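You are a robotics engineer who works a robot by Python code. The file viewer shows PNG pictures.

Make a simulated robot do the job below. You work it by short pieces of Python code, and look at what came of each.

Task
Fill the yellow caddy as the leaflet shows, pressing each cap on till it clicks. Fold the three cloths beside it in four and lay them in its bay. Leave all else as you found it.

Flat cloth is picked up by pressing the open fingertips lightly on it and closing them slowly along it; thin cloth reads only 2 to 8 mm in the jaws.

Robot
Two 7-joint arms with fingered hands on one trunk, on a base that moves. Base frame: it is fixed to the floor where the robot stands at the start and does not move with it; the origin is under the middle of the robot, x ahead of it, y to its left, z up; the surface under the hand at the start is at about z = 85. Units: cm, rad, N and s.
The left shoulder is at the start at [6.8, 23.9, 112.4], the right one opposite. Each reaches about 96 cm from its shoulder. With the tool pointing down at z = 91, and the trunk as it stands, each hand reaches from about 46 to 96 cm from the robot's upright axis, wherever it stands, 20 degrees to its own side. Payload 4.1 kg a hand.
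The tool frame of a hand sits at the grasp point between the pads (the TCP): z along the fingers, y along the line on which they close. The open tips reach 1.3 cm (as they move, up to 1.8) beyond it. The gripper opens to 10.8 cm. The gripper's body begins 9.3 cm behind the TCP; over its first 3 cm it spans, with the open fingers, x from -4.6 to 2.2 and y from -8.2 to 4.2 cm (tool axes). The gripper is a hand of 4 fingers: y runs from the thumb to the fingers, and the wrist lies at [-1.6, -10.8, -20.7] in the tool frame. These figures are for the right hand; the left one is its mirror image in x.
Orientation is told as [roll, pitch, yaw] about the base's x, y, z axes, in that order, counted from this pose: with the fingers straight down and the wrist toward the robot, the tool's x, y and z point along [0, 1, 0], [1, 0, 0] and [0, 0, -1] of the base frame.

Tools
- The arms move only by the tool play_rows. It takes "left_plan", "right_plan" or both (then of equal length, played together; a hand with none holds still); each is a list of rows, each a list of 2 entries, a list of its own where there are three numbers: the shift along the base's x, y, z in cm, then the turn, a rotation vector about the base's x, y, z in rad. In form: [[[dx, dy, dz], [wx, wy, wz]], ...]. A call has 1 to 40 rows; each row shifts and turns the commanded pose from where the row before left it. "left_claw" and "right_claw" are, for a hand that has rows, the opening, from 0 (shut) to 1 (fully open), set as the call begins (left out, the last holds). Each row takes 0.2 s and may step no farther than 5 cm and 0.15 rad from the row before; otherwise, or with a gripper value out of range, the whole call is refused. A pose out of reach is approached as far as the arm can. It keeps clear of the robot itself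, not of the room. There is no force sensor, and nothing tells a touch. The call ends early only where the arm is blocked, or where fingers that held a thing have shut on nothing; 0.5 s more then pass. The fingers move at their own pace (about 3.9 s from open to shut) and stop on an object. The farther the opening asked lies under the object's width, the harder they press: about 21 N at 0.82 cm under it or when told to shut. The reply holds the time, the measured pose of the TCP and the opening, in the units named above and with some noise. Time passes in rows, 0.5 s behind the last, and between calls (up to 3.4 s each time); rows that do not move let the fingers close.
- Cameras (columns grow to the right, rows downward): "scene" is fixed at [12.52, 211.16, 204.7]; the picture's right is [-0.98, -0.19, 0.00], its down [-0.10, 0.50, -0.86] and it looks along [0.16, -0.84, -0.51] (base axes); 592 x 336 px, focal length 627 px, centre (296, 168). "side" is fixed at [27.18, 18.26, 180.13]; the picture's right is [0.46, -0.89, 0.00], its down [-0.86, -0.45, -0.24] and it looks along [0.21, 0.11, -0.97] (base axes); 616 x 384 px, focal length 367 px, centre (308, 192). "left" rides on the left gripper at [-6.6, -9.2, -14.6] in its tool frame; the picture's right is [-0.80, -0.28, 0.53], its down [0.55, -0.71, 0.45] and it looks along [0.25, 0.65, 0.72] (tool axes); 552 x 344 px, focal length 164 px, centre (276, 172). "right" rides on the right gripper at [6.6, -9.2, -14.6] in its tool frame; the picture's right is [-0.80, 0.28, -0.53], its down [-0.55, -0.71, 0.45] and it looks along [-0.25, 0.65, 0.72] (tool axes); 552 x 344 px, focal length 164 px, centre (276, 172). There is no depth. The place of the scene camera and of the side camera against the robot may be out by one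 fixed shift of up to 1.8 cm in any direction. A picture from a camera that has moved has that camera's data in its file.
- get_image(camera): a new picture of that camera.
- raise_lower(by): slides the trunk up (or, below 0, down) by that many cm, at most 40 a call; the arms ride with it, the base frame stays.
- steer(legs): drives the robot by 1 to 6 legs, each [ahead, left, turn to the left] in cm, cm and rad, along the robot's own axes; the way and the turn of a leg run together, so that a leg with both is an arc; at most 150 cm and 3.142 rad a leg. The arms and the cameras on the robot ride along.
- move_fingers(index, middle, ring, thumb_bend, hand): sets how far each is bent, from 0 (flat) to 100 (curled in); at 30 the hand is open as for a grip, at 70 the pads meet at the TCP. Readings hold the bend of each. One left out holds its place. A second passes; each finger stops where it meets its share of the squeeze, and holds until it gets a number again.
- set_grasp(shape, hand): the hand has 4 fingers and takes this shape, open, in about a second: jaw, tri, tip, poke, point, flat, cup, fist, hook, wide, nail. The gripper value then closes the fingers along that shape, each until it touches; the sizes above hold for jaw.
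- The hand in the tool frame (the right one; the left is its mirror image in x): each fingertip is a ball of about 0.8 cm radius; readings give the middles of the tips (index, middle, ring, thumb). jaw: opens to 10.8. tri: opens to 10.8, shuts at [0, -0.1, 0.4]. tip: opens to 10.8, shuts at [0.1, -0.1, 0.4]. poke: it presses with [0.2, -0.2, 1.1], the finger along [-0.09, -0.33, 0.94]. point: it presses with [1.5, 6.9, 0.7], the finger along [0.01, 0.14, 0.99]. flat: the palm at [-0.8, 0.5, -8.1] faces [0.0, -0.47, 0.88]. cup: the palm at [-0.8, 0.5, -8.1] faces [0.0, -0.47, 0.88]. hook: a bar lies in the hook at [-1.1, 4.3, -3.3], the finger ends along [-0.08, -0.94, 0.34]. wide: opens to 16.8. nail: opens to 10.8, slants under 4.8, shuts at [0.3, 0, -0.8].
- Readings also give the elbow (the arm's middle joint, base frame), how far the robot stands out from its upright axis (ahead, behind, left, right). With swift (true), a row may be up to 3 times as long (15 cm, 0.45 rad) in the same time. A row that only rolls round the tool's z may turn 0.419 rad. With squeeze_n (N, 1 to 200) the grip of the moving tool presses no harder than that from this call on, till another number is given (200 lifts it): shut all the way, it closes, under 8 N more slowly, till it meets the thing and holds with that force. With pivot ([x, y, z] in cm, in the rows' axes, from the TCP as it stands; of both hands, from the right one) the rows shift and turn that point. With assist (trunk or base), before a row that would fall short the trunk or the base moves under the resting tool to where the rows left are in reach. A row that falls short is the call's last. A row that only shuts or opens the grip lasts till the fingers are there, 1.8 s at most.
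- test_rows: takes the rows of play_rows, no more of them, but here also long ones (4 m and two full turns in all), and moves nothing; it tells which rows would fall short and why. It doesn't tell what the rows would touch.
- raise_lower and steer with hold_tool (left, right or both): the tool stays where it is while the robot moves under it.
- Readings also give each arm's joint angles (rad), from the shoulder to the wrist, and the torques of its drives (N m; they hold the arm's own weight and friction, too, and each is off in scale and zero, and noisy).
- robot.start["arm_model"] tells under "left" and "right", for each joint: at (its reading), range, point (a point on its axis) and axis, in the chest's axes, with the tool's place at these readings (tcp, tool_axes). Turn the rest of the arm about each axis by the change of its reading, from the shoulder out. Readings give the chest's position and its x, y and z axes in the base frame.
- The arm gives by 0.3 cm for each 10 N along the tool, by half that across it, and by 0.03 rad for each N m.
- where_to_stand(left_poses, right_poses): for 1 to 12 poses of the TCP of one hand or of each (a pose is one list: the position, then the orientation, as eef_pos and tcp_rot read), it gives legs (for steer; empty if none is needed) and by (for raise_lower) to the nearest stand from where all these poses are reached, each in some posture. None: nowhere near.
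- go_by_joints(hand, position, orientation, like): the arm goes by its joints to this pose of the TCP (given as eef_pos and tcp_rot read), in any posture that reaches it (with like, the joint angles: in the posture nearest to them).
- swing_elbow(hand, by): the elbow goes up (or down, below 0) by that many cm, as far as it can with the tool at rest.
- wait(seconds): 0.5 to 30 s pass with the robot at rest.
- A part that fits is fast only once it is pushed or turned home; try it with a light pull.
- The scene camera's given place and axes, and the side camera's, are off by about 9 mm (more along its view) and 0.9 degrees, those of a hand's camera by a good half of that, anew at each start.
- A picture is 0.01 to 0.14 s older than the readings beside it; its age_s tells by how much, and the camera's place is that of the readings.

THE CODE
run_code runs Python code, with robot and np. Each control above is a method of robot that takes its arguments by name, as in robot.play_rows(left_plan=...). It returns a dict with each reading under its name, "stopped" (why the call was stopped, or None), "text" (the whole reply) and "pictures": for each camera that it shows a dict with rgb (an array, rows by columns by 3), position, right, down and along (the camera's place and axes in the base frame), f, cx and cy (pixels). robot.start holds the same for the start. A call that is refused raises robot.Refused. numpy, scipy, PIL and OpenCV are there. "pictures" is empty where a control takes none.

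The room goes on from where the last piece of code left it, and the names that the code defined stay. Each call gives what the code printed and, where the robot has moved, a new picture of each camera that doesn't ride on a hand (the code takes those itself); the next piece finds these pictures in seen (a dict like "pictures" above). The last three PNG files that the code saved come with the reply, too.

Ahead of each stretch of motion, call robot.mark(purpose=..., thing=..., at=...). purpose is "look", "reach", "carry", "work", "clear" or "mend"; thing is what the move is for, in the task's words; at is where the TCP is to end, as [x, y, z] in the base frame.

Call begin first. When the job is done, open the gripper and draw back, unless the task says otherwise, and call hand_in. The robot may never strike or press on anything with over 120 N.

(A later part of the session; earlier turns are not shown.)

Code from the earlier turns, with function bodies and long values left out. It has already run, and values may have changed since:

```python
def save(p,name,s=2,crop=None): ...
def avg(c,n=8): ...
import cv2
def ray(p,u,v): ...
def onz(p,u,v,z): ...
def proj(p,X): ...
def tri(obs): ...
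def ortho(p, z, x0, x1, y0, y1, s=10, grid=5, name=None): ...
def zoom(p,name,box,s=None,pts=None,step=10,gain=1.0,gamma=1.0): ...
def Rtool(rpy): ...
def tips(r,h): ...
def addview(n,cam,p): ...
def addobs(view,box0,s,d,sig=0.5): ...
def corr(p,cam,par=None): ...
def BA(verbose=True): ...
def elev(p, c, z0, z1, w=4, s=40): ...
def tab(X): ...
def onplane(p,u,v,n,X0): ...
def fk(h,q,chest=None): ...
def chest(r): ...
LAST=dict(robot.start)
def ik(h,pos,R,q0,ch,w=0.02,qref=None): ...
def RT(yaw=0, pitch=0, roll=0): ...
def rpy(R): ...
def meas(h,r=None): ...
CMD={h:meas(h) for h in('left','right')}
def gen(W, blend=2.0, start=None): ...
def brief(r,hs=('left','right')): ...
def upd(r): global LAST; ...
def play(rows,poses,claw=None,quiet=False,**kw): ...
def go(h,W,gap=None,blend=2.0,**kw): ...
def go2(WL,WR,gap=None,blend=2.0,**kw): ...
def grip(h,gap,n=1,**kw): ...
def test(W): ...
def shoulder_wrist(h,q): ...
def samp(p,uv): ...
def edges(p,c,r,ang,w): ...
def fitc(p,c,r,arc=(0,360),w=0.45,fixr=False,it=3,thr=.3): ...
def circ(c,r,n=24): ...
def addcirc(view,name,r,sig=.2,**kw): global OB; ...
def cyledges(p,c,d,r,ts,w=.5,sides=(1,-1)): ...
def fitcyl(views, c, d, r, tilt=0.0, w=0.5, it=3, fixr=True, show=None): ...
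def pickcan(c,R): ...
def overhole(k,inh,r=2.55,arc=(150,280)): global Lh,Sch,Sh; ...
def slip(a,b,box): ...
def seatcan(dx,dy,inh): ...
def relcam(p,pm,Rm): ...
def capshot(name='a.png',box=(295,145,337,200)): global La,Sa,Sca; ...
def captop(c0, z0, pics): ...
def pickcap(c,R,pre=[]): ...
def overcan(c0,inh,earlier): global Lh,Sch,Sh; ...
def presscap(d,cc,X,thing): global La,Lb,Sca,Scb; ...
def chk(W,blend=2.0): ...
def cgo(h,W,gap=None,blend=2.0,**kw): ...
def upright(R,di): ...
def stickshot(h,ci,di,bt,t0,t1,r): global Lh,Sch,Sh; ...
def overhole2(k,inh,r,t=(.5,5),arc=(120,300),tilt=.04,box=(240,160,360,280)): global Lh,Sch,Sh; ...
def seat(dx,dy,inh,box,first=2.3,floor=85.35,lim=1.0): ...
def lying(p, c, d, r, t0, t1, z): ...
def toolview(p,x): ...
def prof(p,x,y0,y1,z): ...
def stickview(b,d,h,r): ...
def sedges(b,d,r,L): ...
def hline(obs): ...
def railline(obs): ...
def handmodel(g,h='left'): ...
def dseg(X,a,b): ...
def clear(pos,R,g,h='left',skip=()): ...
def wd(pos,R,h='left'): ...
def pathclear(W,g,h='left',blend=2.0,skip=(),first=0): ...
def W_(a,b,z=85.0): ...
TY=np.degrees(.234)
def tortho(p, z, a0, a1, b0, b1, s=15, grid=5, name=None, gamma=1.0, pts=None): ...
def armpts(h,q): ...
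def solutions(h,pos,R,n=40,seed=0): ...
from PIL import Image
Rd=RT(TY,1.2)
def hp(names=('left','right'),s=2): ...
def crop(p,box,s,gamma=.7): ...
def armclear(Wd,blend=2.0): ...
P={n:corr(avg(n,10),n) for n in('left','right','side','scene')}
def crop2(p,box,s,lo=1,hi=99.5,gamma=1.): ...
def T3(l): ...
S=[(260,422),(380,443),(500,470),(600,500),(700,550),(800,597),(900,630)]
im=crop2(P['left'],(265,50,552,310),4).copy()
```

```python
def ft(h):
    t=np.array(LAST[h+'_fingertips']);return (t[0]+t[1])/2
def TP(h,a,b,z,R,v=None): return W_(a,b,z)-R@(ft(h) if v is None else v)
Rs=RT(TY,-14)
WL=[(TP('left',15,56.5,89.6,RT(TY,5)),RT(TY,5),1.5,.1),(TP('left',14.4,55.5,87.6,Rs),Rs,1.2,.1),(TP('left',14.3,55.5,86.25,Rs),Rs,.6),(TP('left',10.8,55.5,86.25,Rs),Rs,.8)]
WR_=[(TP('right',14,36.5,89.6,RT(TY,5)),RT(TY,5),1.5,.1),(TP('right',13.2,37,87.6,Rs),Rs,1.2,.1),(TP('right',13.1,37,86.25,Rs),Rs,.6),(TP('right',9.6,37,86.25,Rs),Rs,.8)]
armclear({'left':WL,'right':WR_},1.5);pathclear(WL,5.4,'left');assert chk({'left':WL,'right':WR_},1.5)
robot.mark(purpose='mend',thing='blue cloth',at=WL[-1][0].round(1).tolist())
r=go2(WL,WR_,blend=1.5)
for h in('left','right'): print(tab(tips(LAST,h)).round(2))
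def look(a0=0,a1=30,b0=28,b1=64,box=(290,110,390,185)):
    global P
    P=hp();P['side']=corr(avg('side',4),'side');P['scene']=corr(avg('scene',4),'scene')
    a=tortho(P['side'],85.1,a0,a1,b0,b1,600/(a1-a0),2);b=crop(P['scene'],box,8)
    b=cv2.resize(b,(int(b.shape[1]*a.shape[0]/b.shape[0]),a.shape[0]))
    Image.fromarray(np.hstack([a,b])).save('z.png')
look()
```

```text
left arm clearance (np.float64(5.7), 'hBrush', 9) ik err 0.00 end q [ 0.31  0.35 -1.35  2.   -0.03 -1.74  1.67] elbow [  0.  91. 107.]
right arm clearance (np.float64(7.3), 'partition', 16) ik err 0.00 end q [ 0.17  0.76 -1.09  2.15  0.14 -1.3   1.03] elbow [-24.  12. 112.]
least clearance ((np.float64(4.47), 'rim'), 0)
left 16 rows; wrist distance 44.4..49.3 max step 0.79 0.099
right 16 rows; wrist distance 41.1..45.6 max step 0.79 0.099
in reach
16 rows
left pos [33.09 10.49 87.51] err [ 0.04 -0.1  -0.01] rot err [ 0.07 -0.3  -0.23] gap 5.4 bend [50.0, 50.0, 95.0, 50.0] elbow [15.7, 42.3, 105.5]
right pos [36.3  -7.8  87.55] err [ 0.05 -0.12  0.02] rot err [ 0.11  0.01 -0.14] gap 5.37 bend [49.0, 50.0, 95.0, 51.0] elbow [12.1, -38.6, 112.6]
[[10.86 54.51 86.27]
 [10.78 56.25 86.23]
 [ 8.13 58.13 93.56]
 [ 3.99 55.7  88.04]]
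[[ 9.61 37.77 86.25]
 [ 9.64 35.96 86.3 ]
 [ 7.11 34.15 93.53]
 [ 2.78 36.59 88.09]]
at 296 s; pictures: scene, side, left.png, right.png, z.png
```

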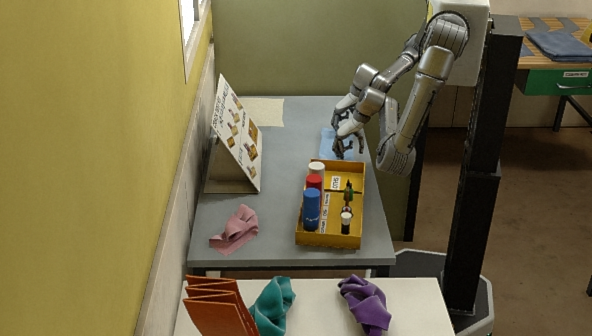

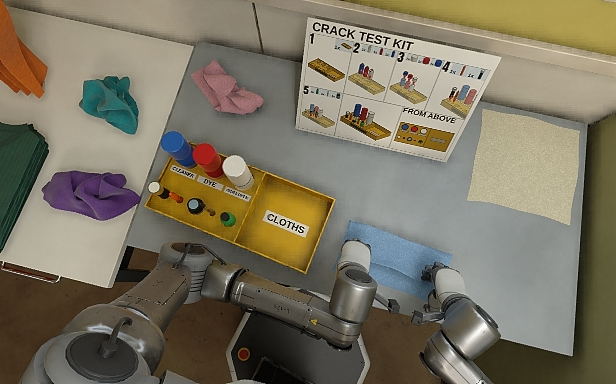

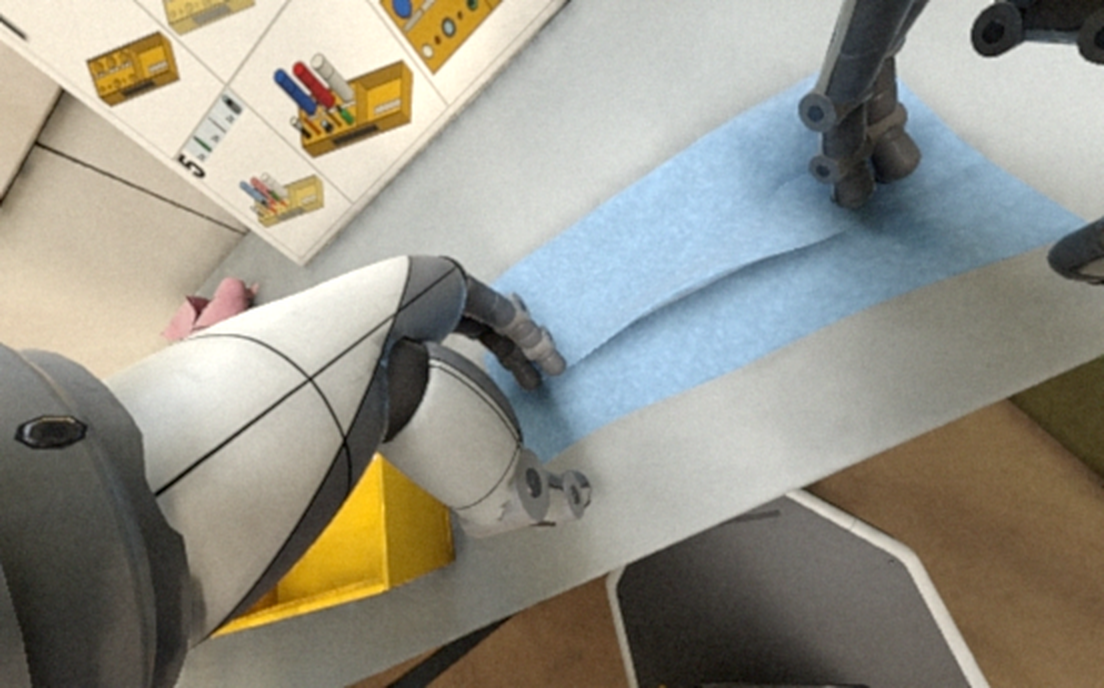

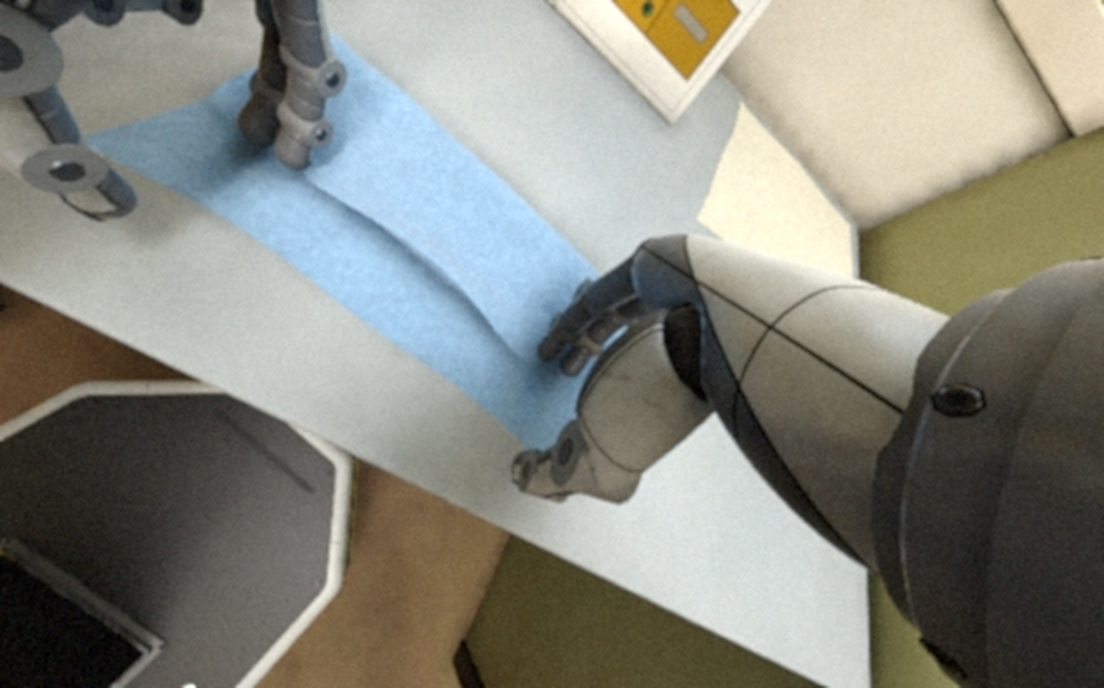

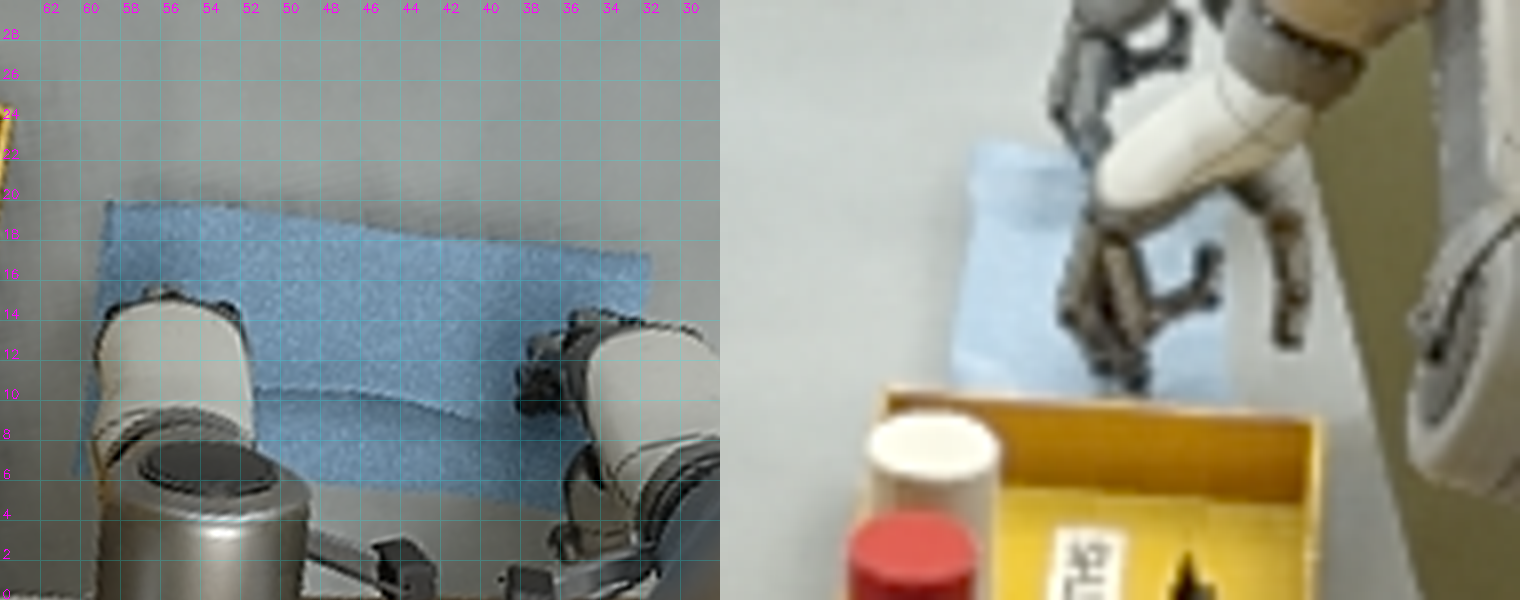

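```python
P={n:corr(avg(n,12),n) for n in('left','right','side')}
def enh(im,sig=25,k=4):
    g=im.astype(np.float32).mean(2);bl=cv2.GaussianBlur(g,(0,0),sig);s=cv2.GaussianBlur(g,(0,0),1.5)
    return np.clip(128+k*128*(s-bl)/(bl+8),0,255).astype('uint8')
a=tortho(P['left'],85.4,2,22,29,63,34,0);b=tortho(P['right'],85.4,2,22,29,63,34,0)
Image.fromarray(np.vstack([enh(a,k=7),enh(b,k=7)])).save('e.png')
Image.fromarray(crop2(P['left'],(235,25,552,245),4,5,98)).save('l.png')
Image.fromarray(crop2(P['right'],(30,5,320,240),4,5,98)).save('r.png')
```

```text
at 296 s; pictures: e.png, l.png, r.png
```

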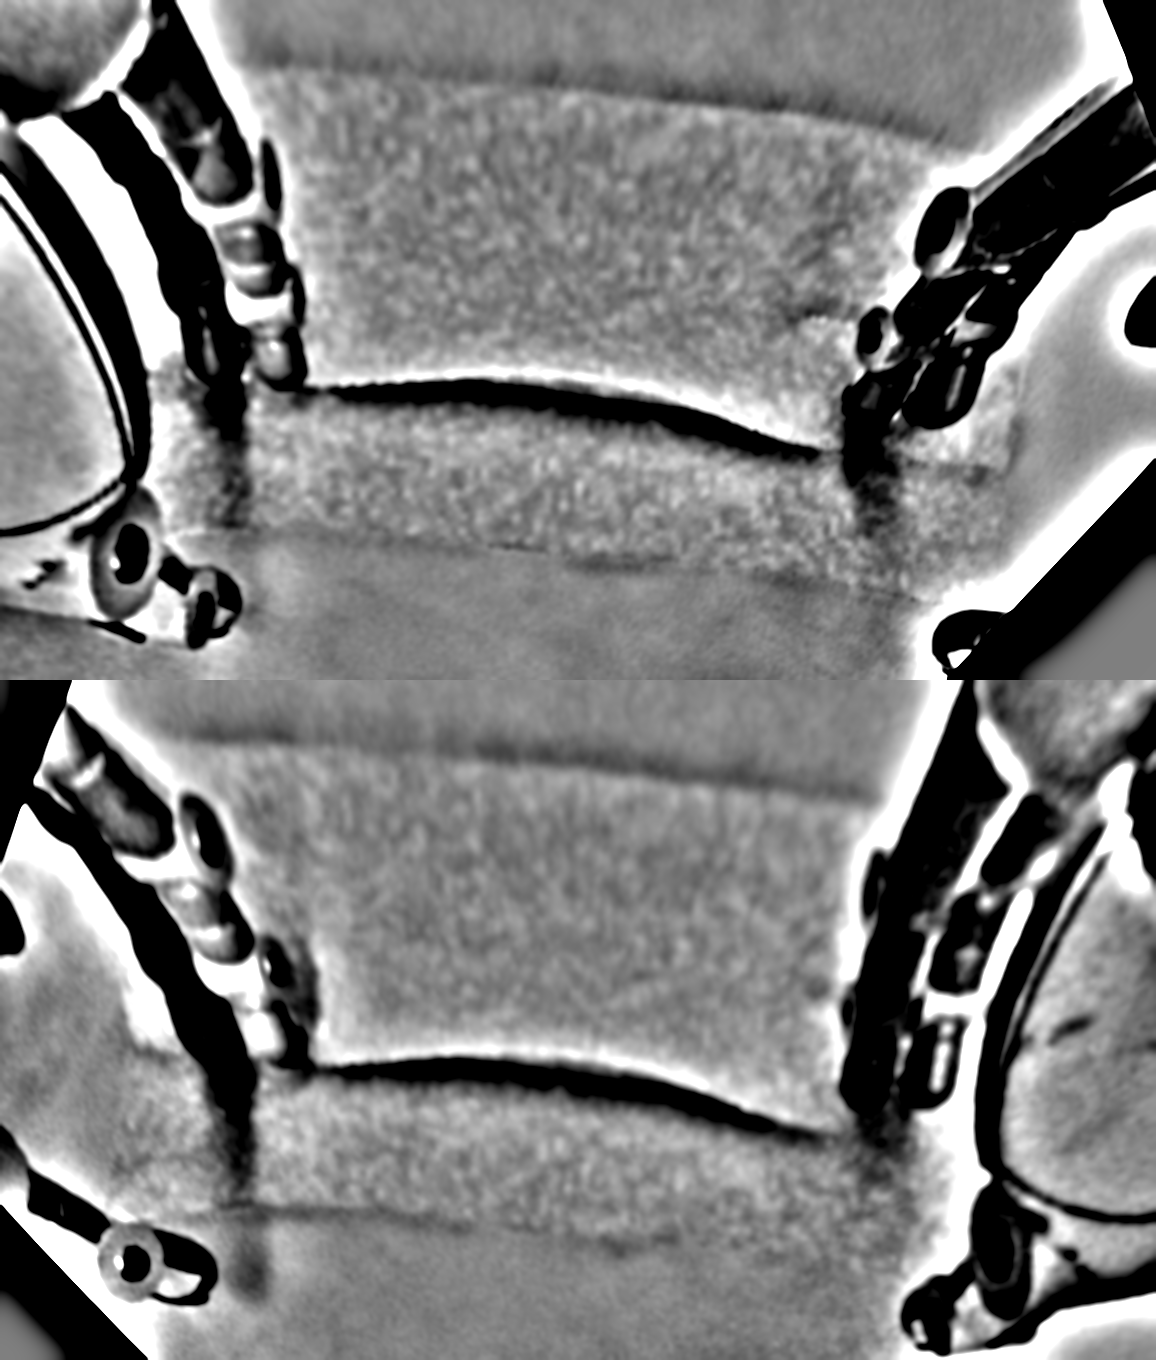

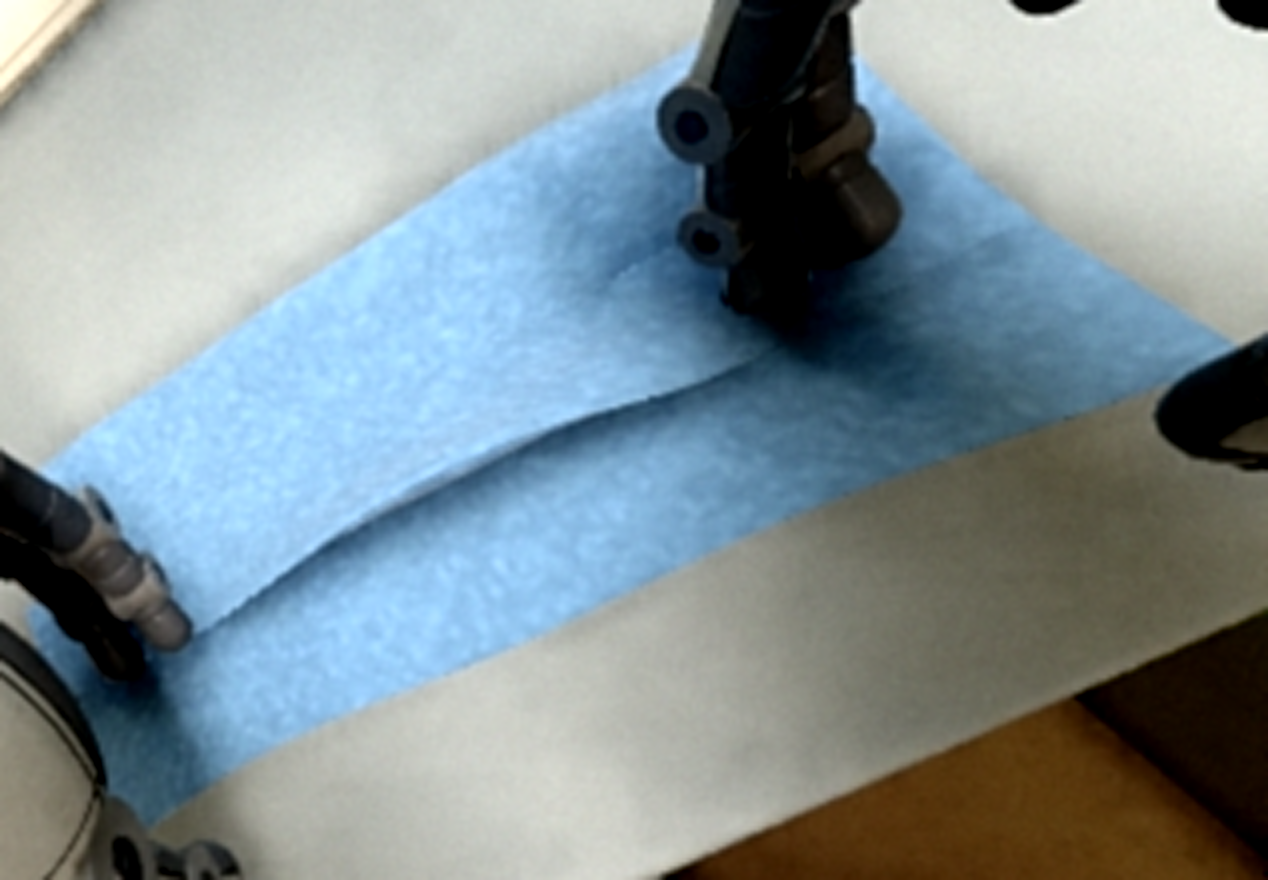

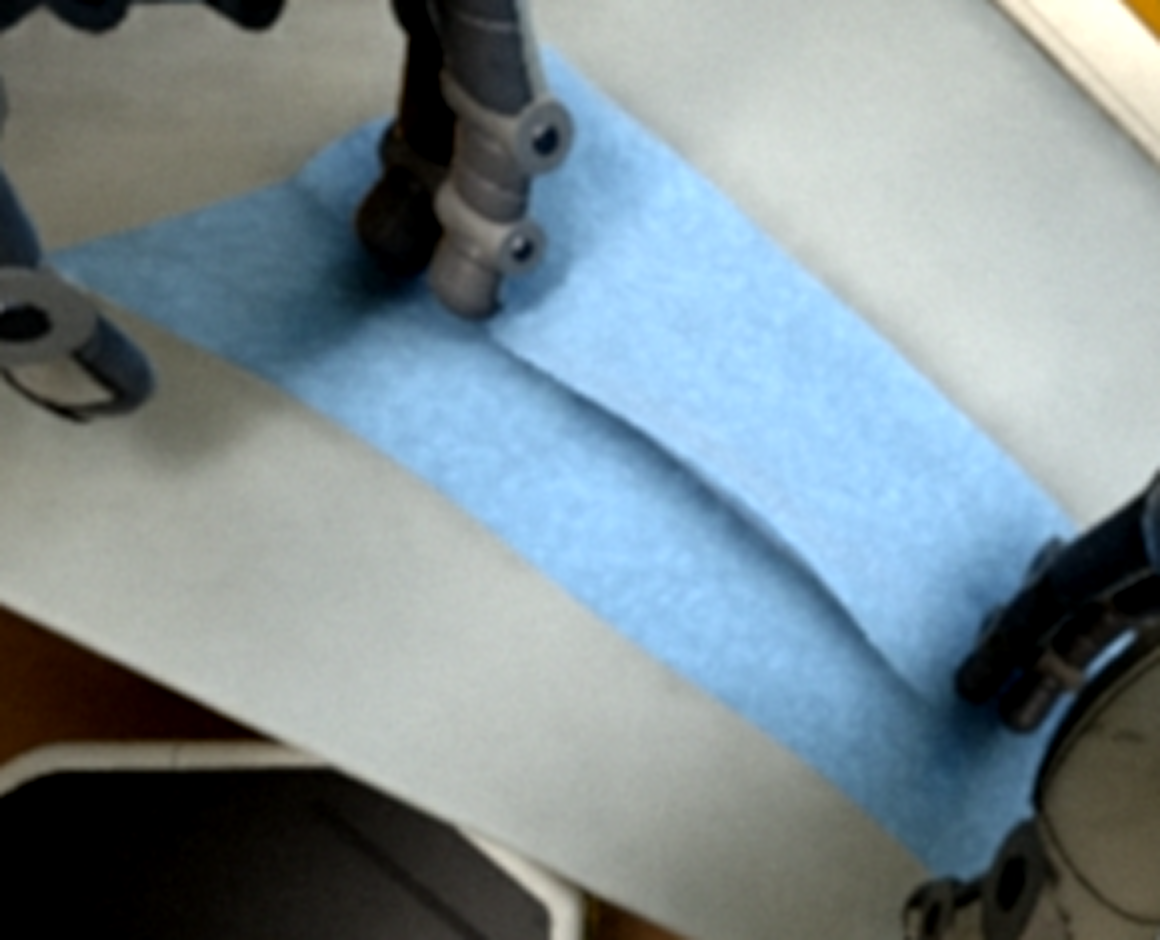

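```python
tortho(P['side'],85.7,10,24,28,64,30,1,'t_side.png')
WL=[(CMD['left'][0]+[0,0,1.8],Rs,.9),(W_(18.7,56.2,88.6),Rd,1.8,.08,6)]
WR_=[(CMD['right'][0]+[0,0,1.8],Rs,.9),(W_(16.7,34.6,88.6),Rd,1.8,.08,6)]
armclear({'left':WL,'right':WR_},1.5);pathclear(WL,5.4,'left');assert chk({'left':WL,'right':WR_},1.5)
robot.mark(purpose='mend',thing='blue cloth',at=W_(18.7,56.2,86.1).round(1).tolist())
r=go2(WL,WR_,gap=2.6,blend=1.5)
for h in('left','right'): print(tab(tips(LAST,h)).round(2))
P=hp();P['side']=corr(avg('side',4),'side')
a=tortho(P['left'],85.7,2,24,28,64,26,2);b=tortho(P['right'],85.7,2,24,28,64,26,2,gamma=.7)
Image.fromarray(np.vstack([a,b])).save('o.png');tortho(P['side'],85.7,0,24,28,64,30,1,'t_side.png')
```

```text
left arm clearance (np.float64(5.4), 'hBrush', 10) ik err 0.00 end q [ 0.37  0.39 -1.28  1.87 -0.21 -1.6   1.61] elbow [  3.  91. 108.]
right arm clearance (np.float64(6.9), 'partition', 3) ik err 0.00 end q [ 0.22  0.72 -1.01  1.98 -0.01 -1.05  1.03] elbow [-22.  13. 112.]
least clearance ((np.float64(3.84), 'rim'), 11)
left 10 rows; wrist distance 44.3..48.1 max step 1.75 0.041
right 10 rows; wrist distance 41.0..46.2 max step 1.65 0.041
in reach
10 rows
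left pos [43.83 13.75 88.68] err [ 0.01 -0.1   0.08] rot err [ 0.17  0.27 -0.22] gap 2.55 bend [60.0, 60.0, 95.0, 61.0] elbow [20.3, 44.2, 107.8]
right pos [46.9  -7.73 88.58] err [ 0.02 -0.11 -0.02] rot err [0.2  0.16 0.  ] gap 2.59 bend [60.0, 60.0, 95.0, 61.0] elbow [14.1, -37.3, 112.2]
[[20.86 55.17 88.29]
 [20.82 56.95 88.38]
 [17.77 58.8  94.66]
 [16.59 56.26 88.34]]
[[18.77 35.4  88.2 ]
 [18.77 33.61 88.23]
 [15.86 31.75 94.54]
 [14.46 34.37 88.18]]
at 299 s; pictures: scene, side, right.png, o.png, t_side.png
```

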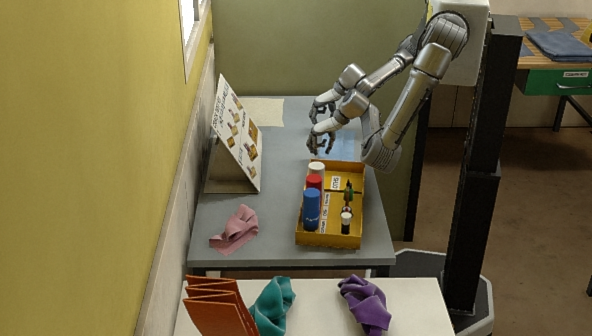

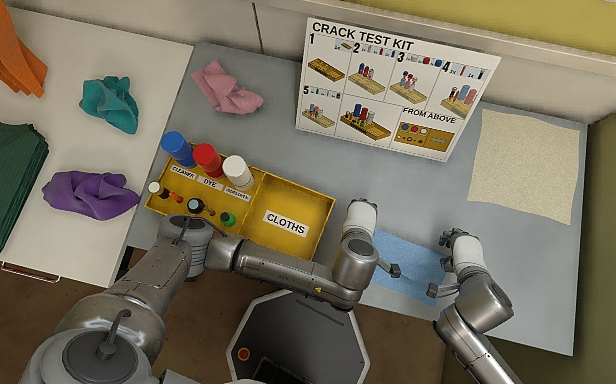

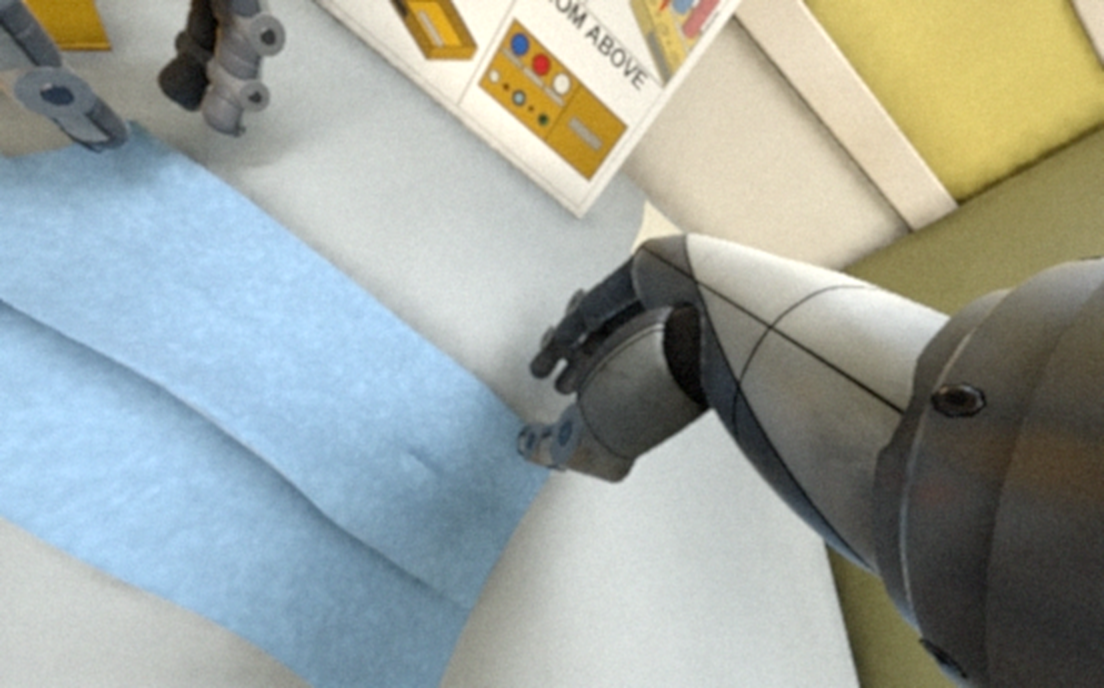

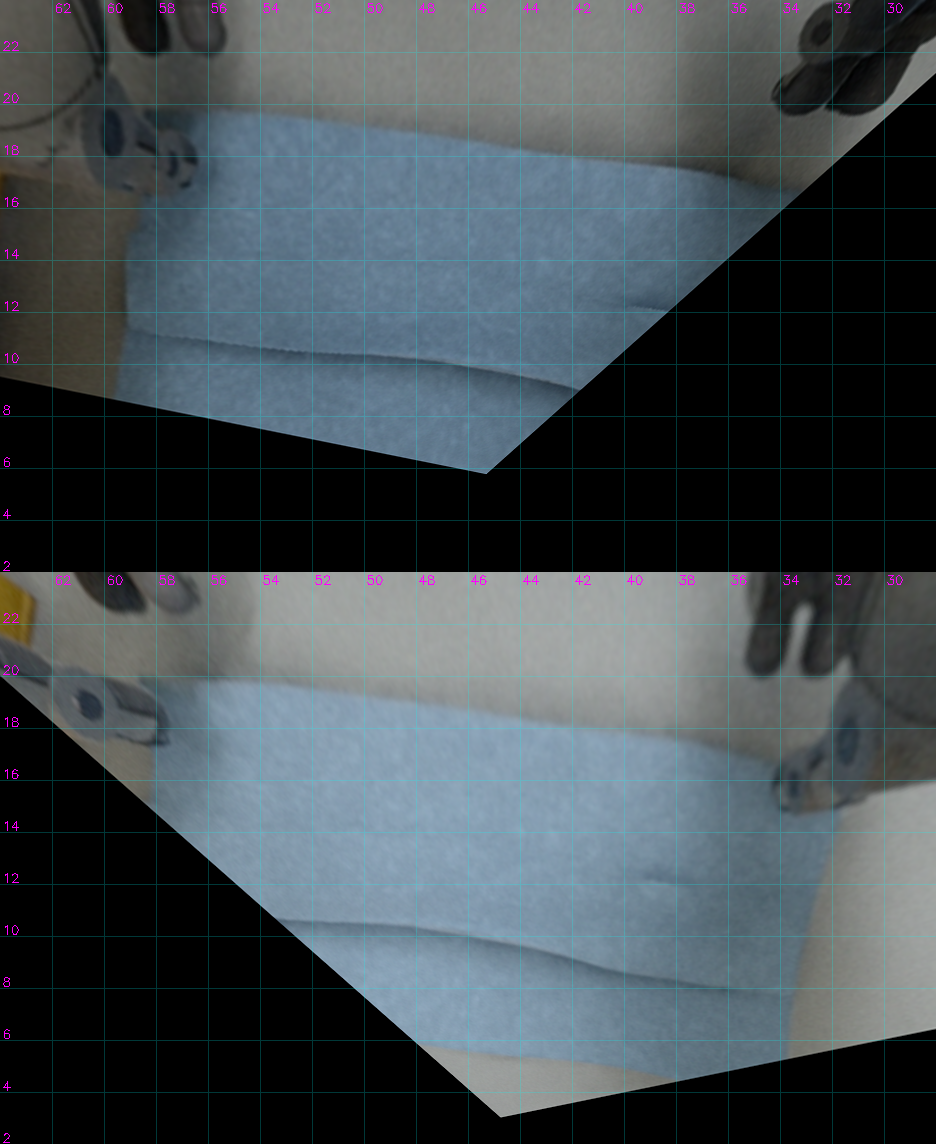

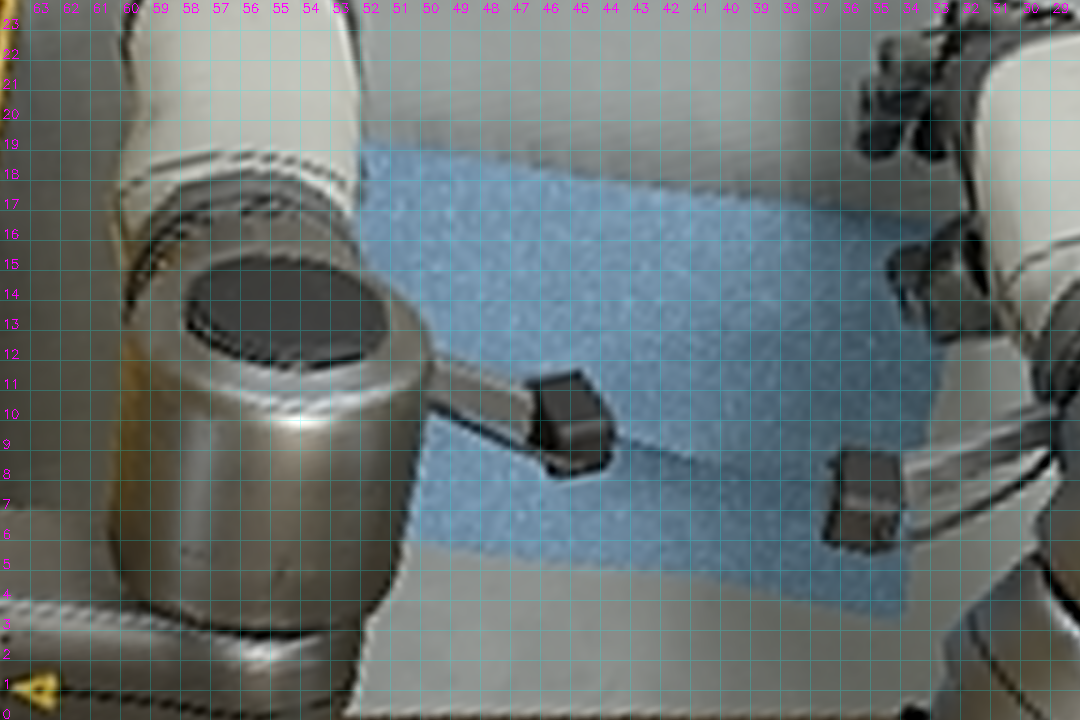

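```python
Rk=RT(TY-7,1.2)
r=go2([(W_(18.55,55.7,87.2),Rk,.9,.06),(W_(18.55,55.7,86.15),Rk,.6)],[(W_(15.6,34.5,87.2),Rk,.9,.06),(W_(15.6,34.5,86.15),Rk,.6)],blend=1.5)
for h in('left','right'): print(h,tab(tips(r,h)).round(2)[[0,1,3]].tolist())
r=grip(['left','right'],0,1,squeeze_n=7)
for h in('left','right'): print(h,r[h+'_fingertips'])
P=hp()
Image.fromarray(np.vstack([np.hstack([crop(P['left'],(240,170,330,240),7),crop(P['left'],(462,45,552,115),7)]),np.hstack([crop(P['right'],(20,30,110,100),7),crop(P['right'],(220,170,310,240),7)])])).save('z.png')
```

```text
6 rows
left pos [43.75 13.3  86.4 ] err [-0.04 -0.03  0.25] rot err [ 0.  -0.  -0.1] gap 2.63 bend [60.0, 60.0, 95.0, 60.0] elbow [20.4, 45.2, 108.2]
right pos [45.77 -8.   86.42] err [-0.07 -0.03  0.27] rot err [0.08 0.29 0.18] gap 2.59 bend [60.0, 60.0, 95.0, 61.0] elbow [12.2, -35.7, 110.5]
left [[20.55, 54.49, 86.03], [20.72, 56.27, 86.1], [16.45, 56.08, 86.06]]
right [[17.7, 35.15, 86.03], [17.49, 33.37, 86.06], [13.45, 34.65, 86.14]]
1 rows
left pos [43.76 13.26 86.35] err [-0.03 -0.07  0.2 ] rot err [ 0.01 -0.12 -0.1 ] gap 0.0 bend [71.0, 71.0, 98.0, 66.0] elbow [20.4, 45.2, 108.1]
right pos [45.81 -7.97 86.47] err [-0.03  0.    0.32] rot err [0.1  0.12 0.18] gap 0.0 bend [70.0, 71.0, 98.0, 70.0] elbow [12.2, -35.7, 110.5]
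left [[-0.98, 0.14, 0.4], [0.99, 0.08, 0.37], [2.63, -0.67, -6.52], [-0.13, -1.24, 0.33]]
right [[1.08, 0.19, 0.41], [-0.95, 0.15, 0.48], [-2.65, -0.66, -6.43], [0.07, -1.0, 0.35]]
at 303 s; pictures: scene, side, left.png, right.png, z.png
```

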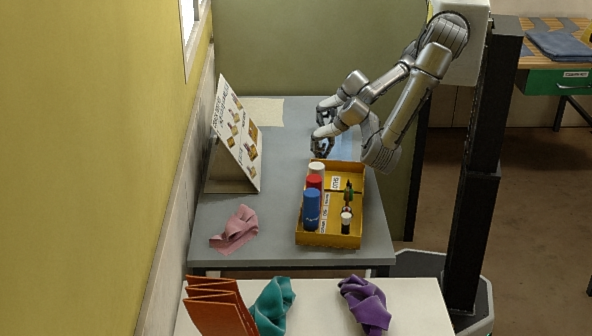

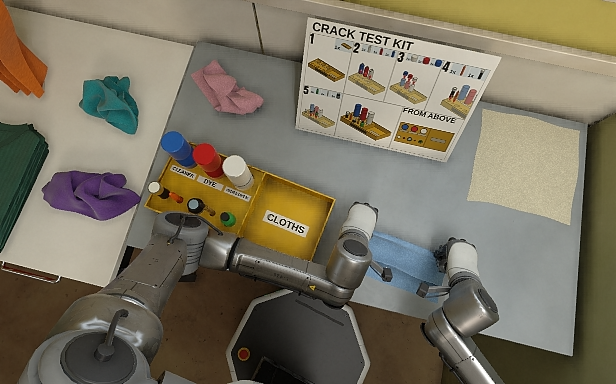

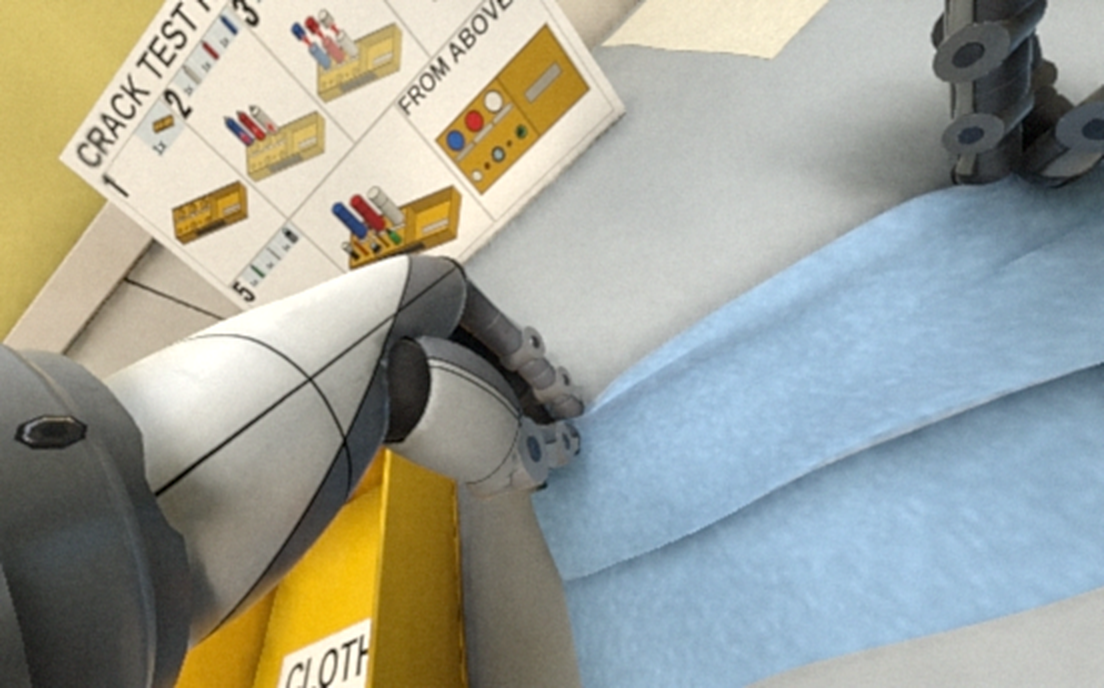

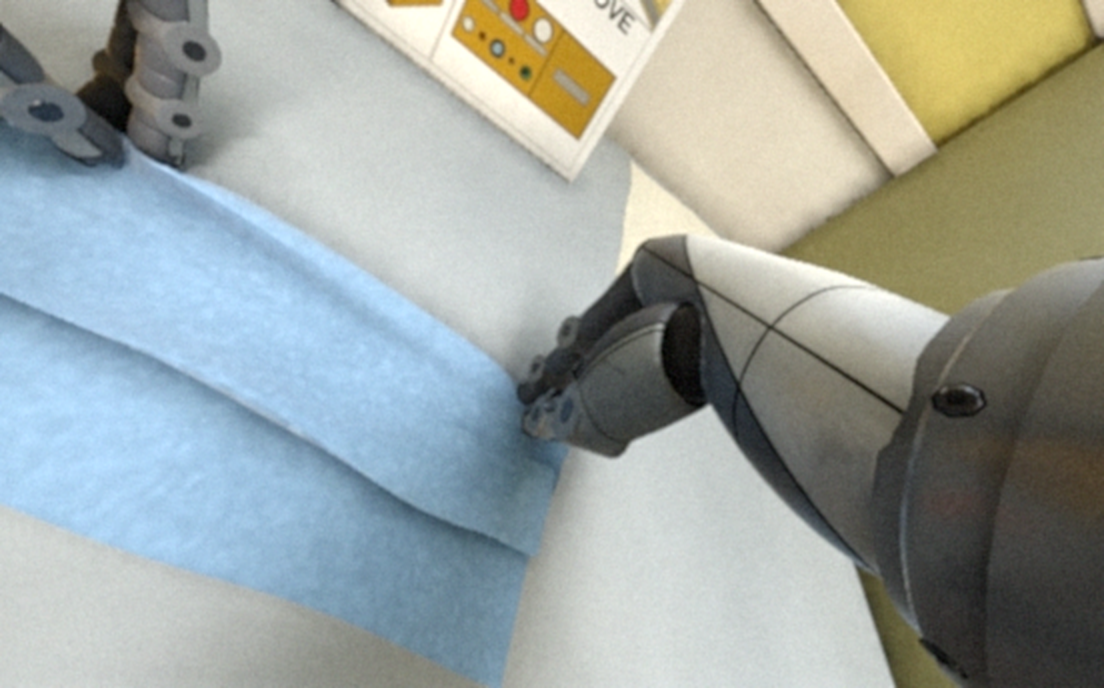

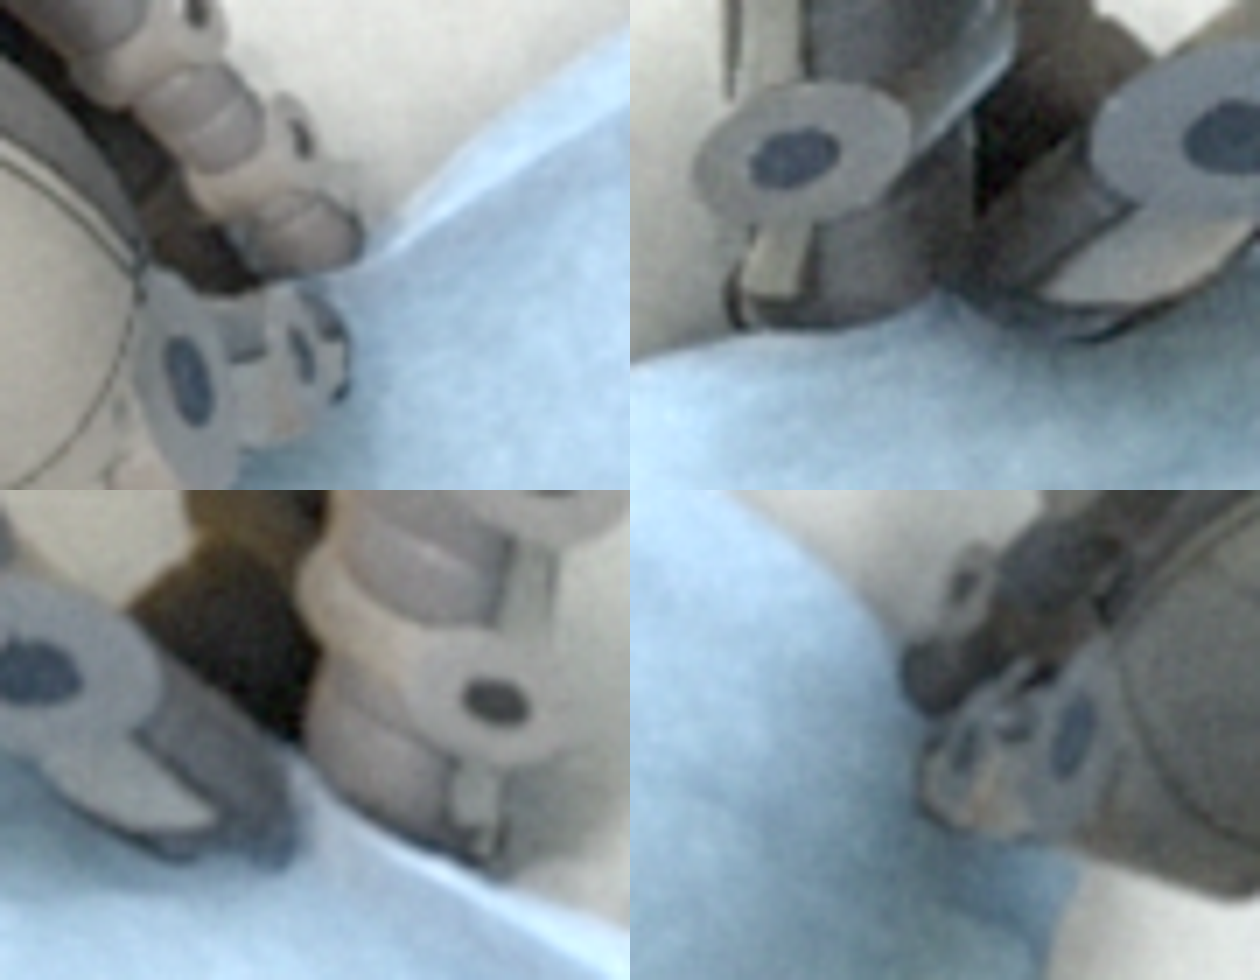

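```python
robot.mark(purpose='mend',thing='blue cloth',at=W_(17,55.8,101).round(1).tolist())
r=go2([(W_(18.0,55.75,90.3),RT(TY-6,1.2),1.0)],[(W_(15.5,34.5,90.3),RT(TY-6,1.2),1.0)],blend=1.5)
P=hp()
```

```text
6 rows
left pos [43.3  13.23 90.29] err [ 0.06 -0.02 -0.01] rot err [ 0.1   0.13 -0.13] gap 0.0 bend [70.0, 71.0, 100.0, 68.0] elbow [21.0, 45.3, 108.5]
right pos [45.75 -8.02 90.34] err [ 0.01 -0.02  0.04] rot err [ 0.09  0.24 -0.3 ] gap 0.0 bend [70.0, 71.0, 99.0, 70.0] elbow [12.8, -36.8, 111.4]
at 305 s; pictures: scene, side, left.png, right.png
```

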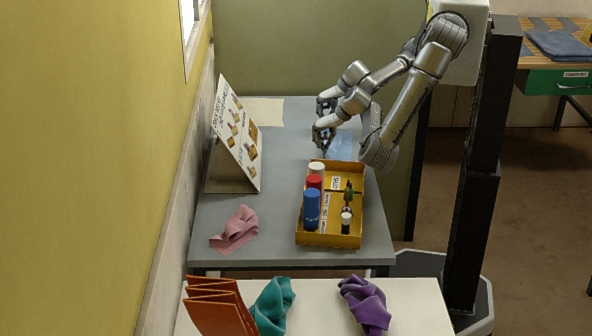

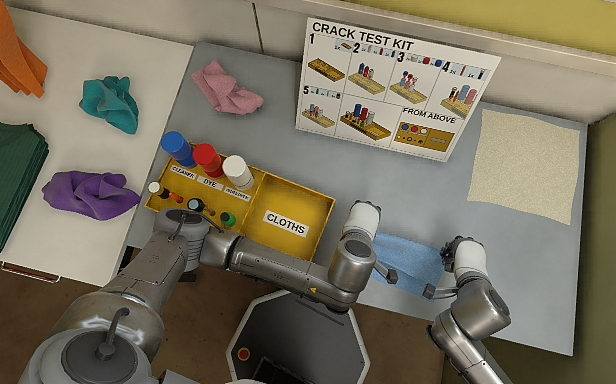

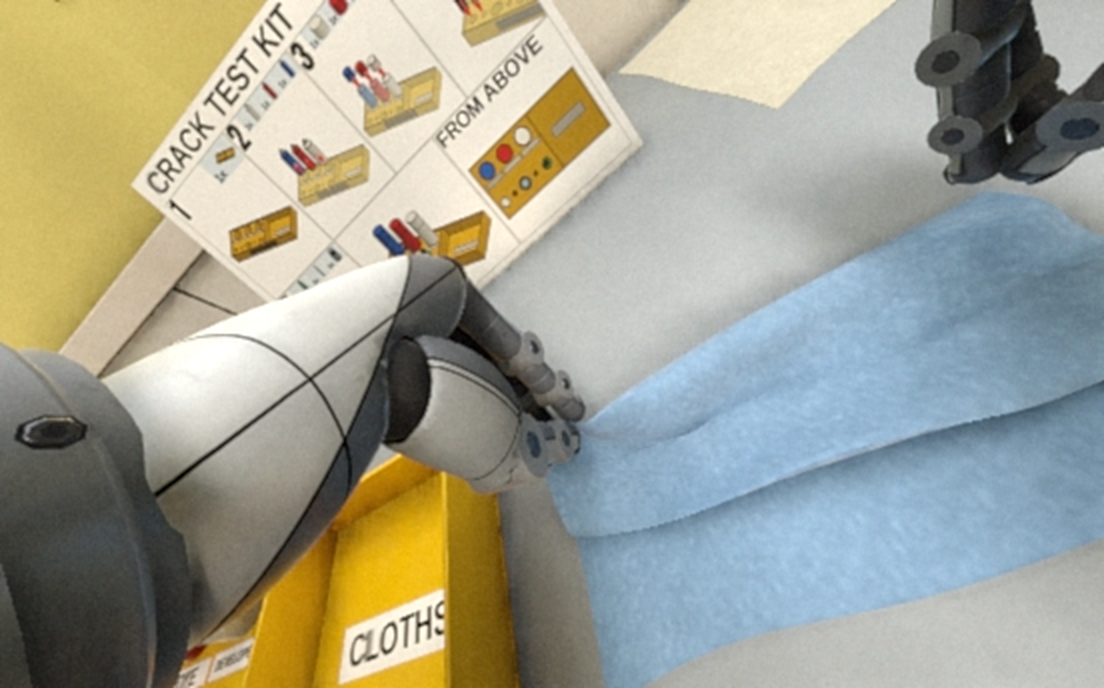

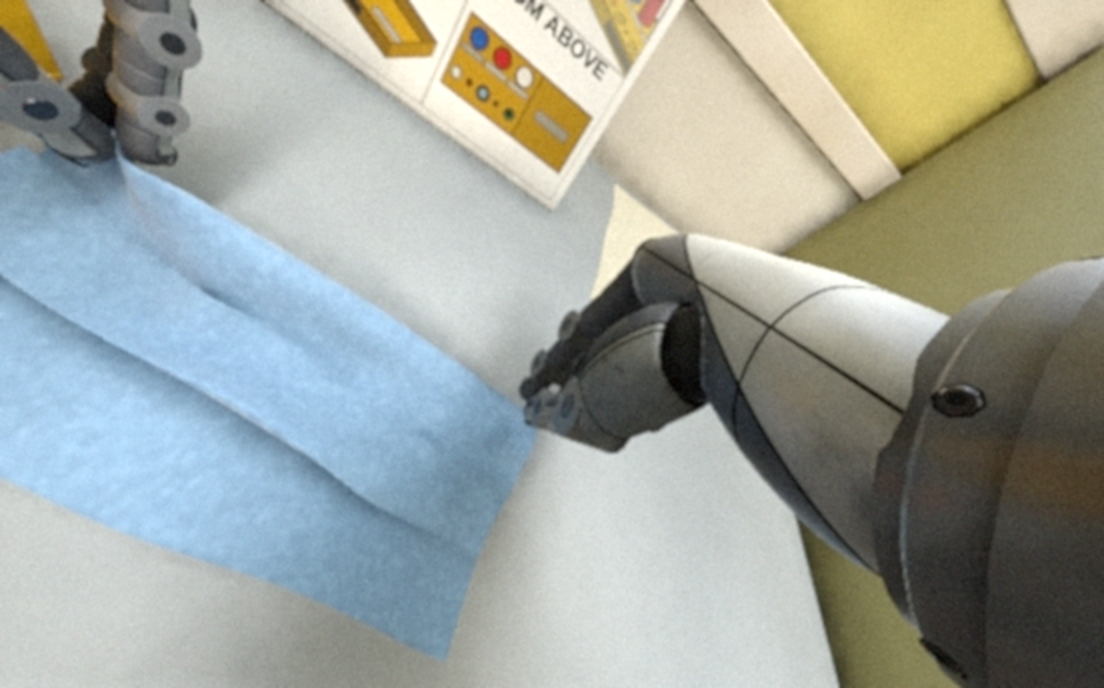

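```python
P['side']=corr(avg('side',4),'side')
a=tortho(P['left'],85.9,2,24,28,64,26,2);b=tortho(P['right'],85.9,2,24,28,64,26,2,gamma=.7);c=tortho(P['side'],85.9,2,24,28,64,26,2)
Image.fromarray(np.vstack([a,b,c])).save('o.png')
print(T3([(P['left'],990/2,192/2),(P['right'],528/2,408/2)]))
```

```text
(array([15.98, 34.54, 88.02]), array([[-0.9, -1.3],
       [-0.7,  0.9]]))
at 305 s; pictures: o.png
```

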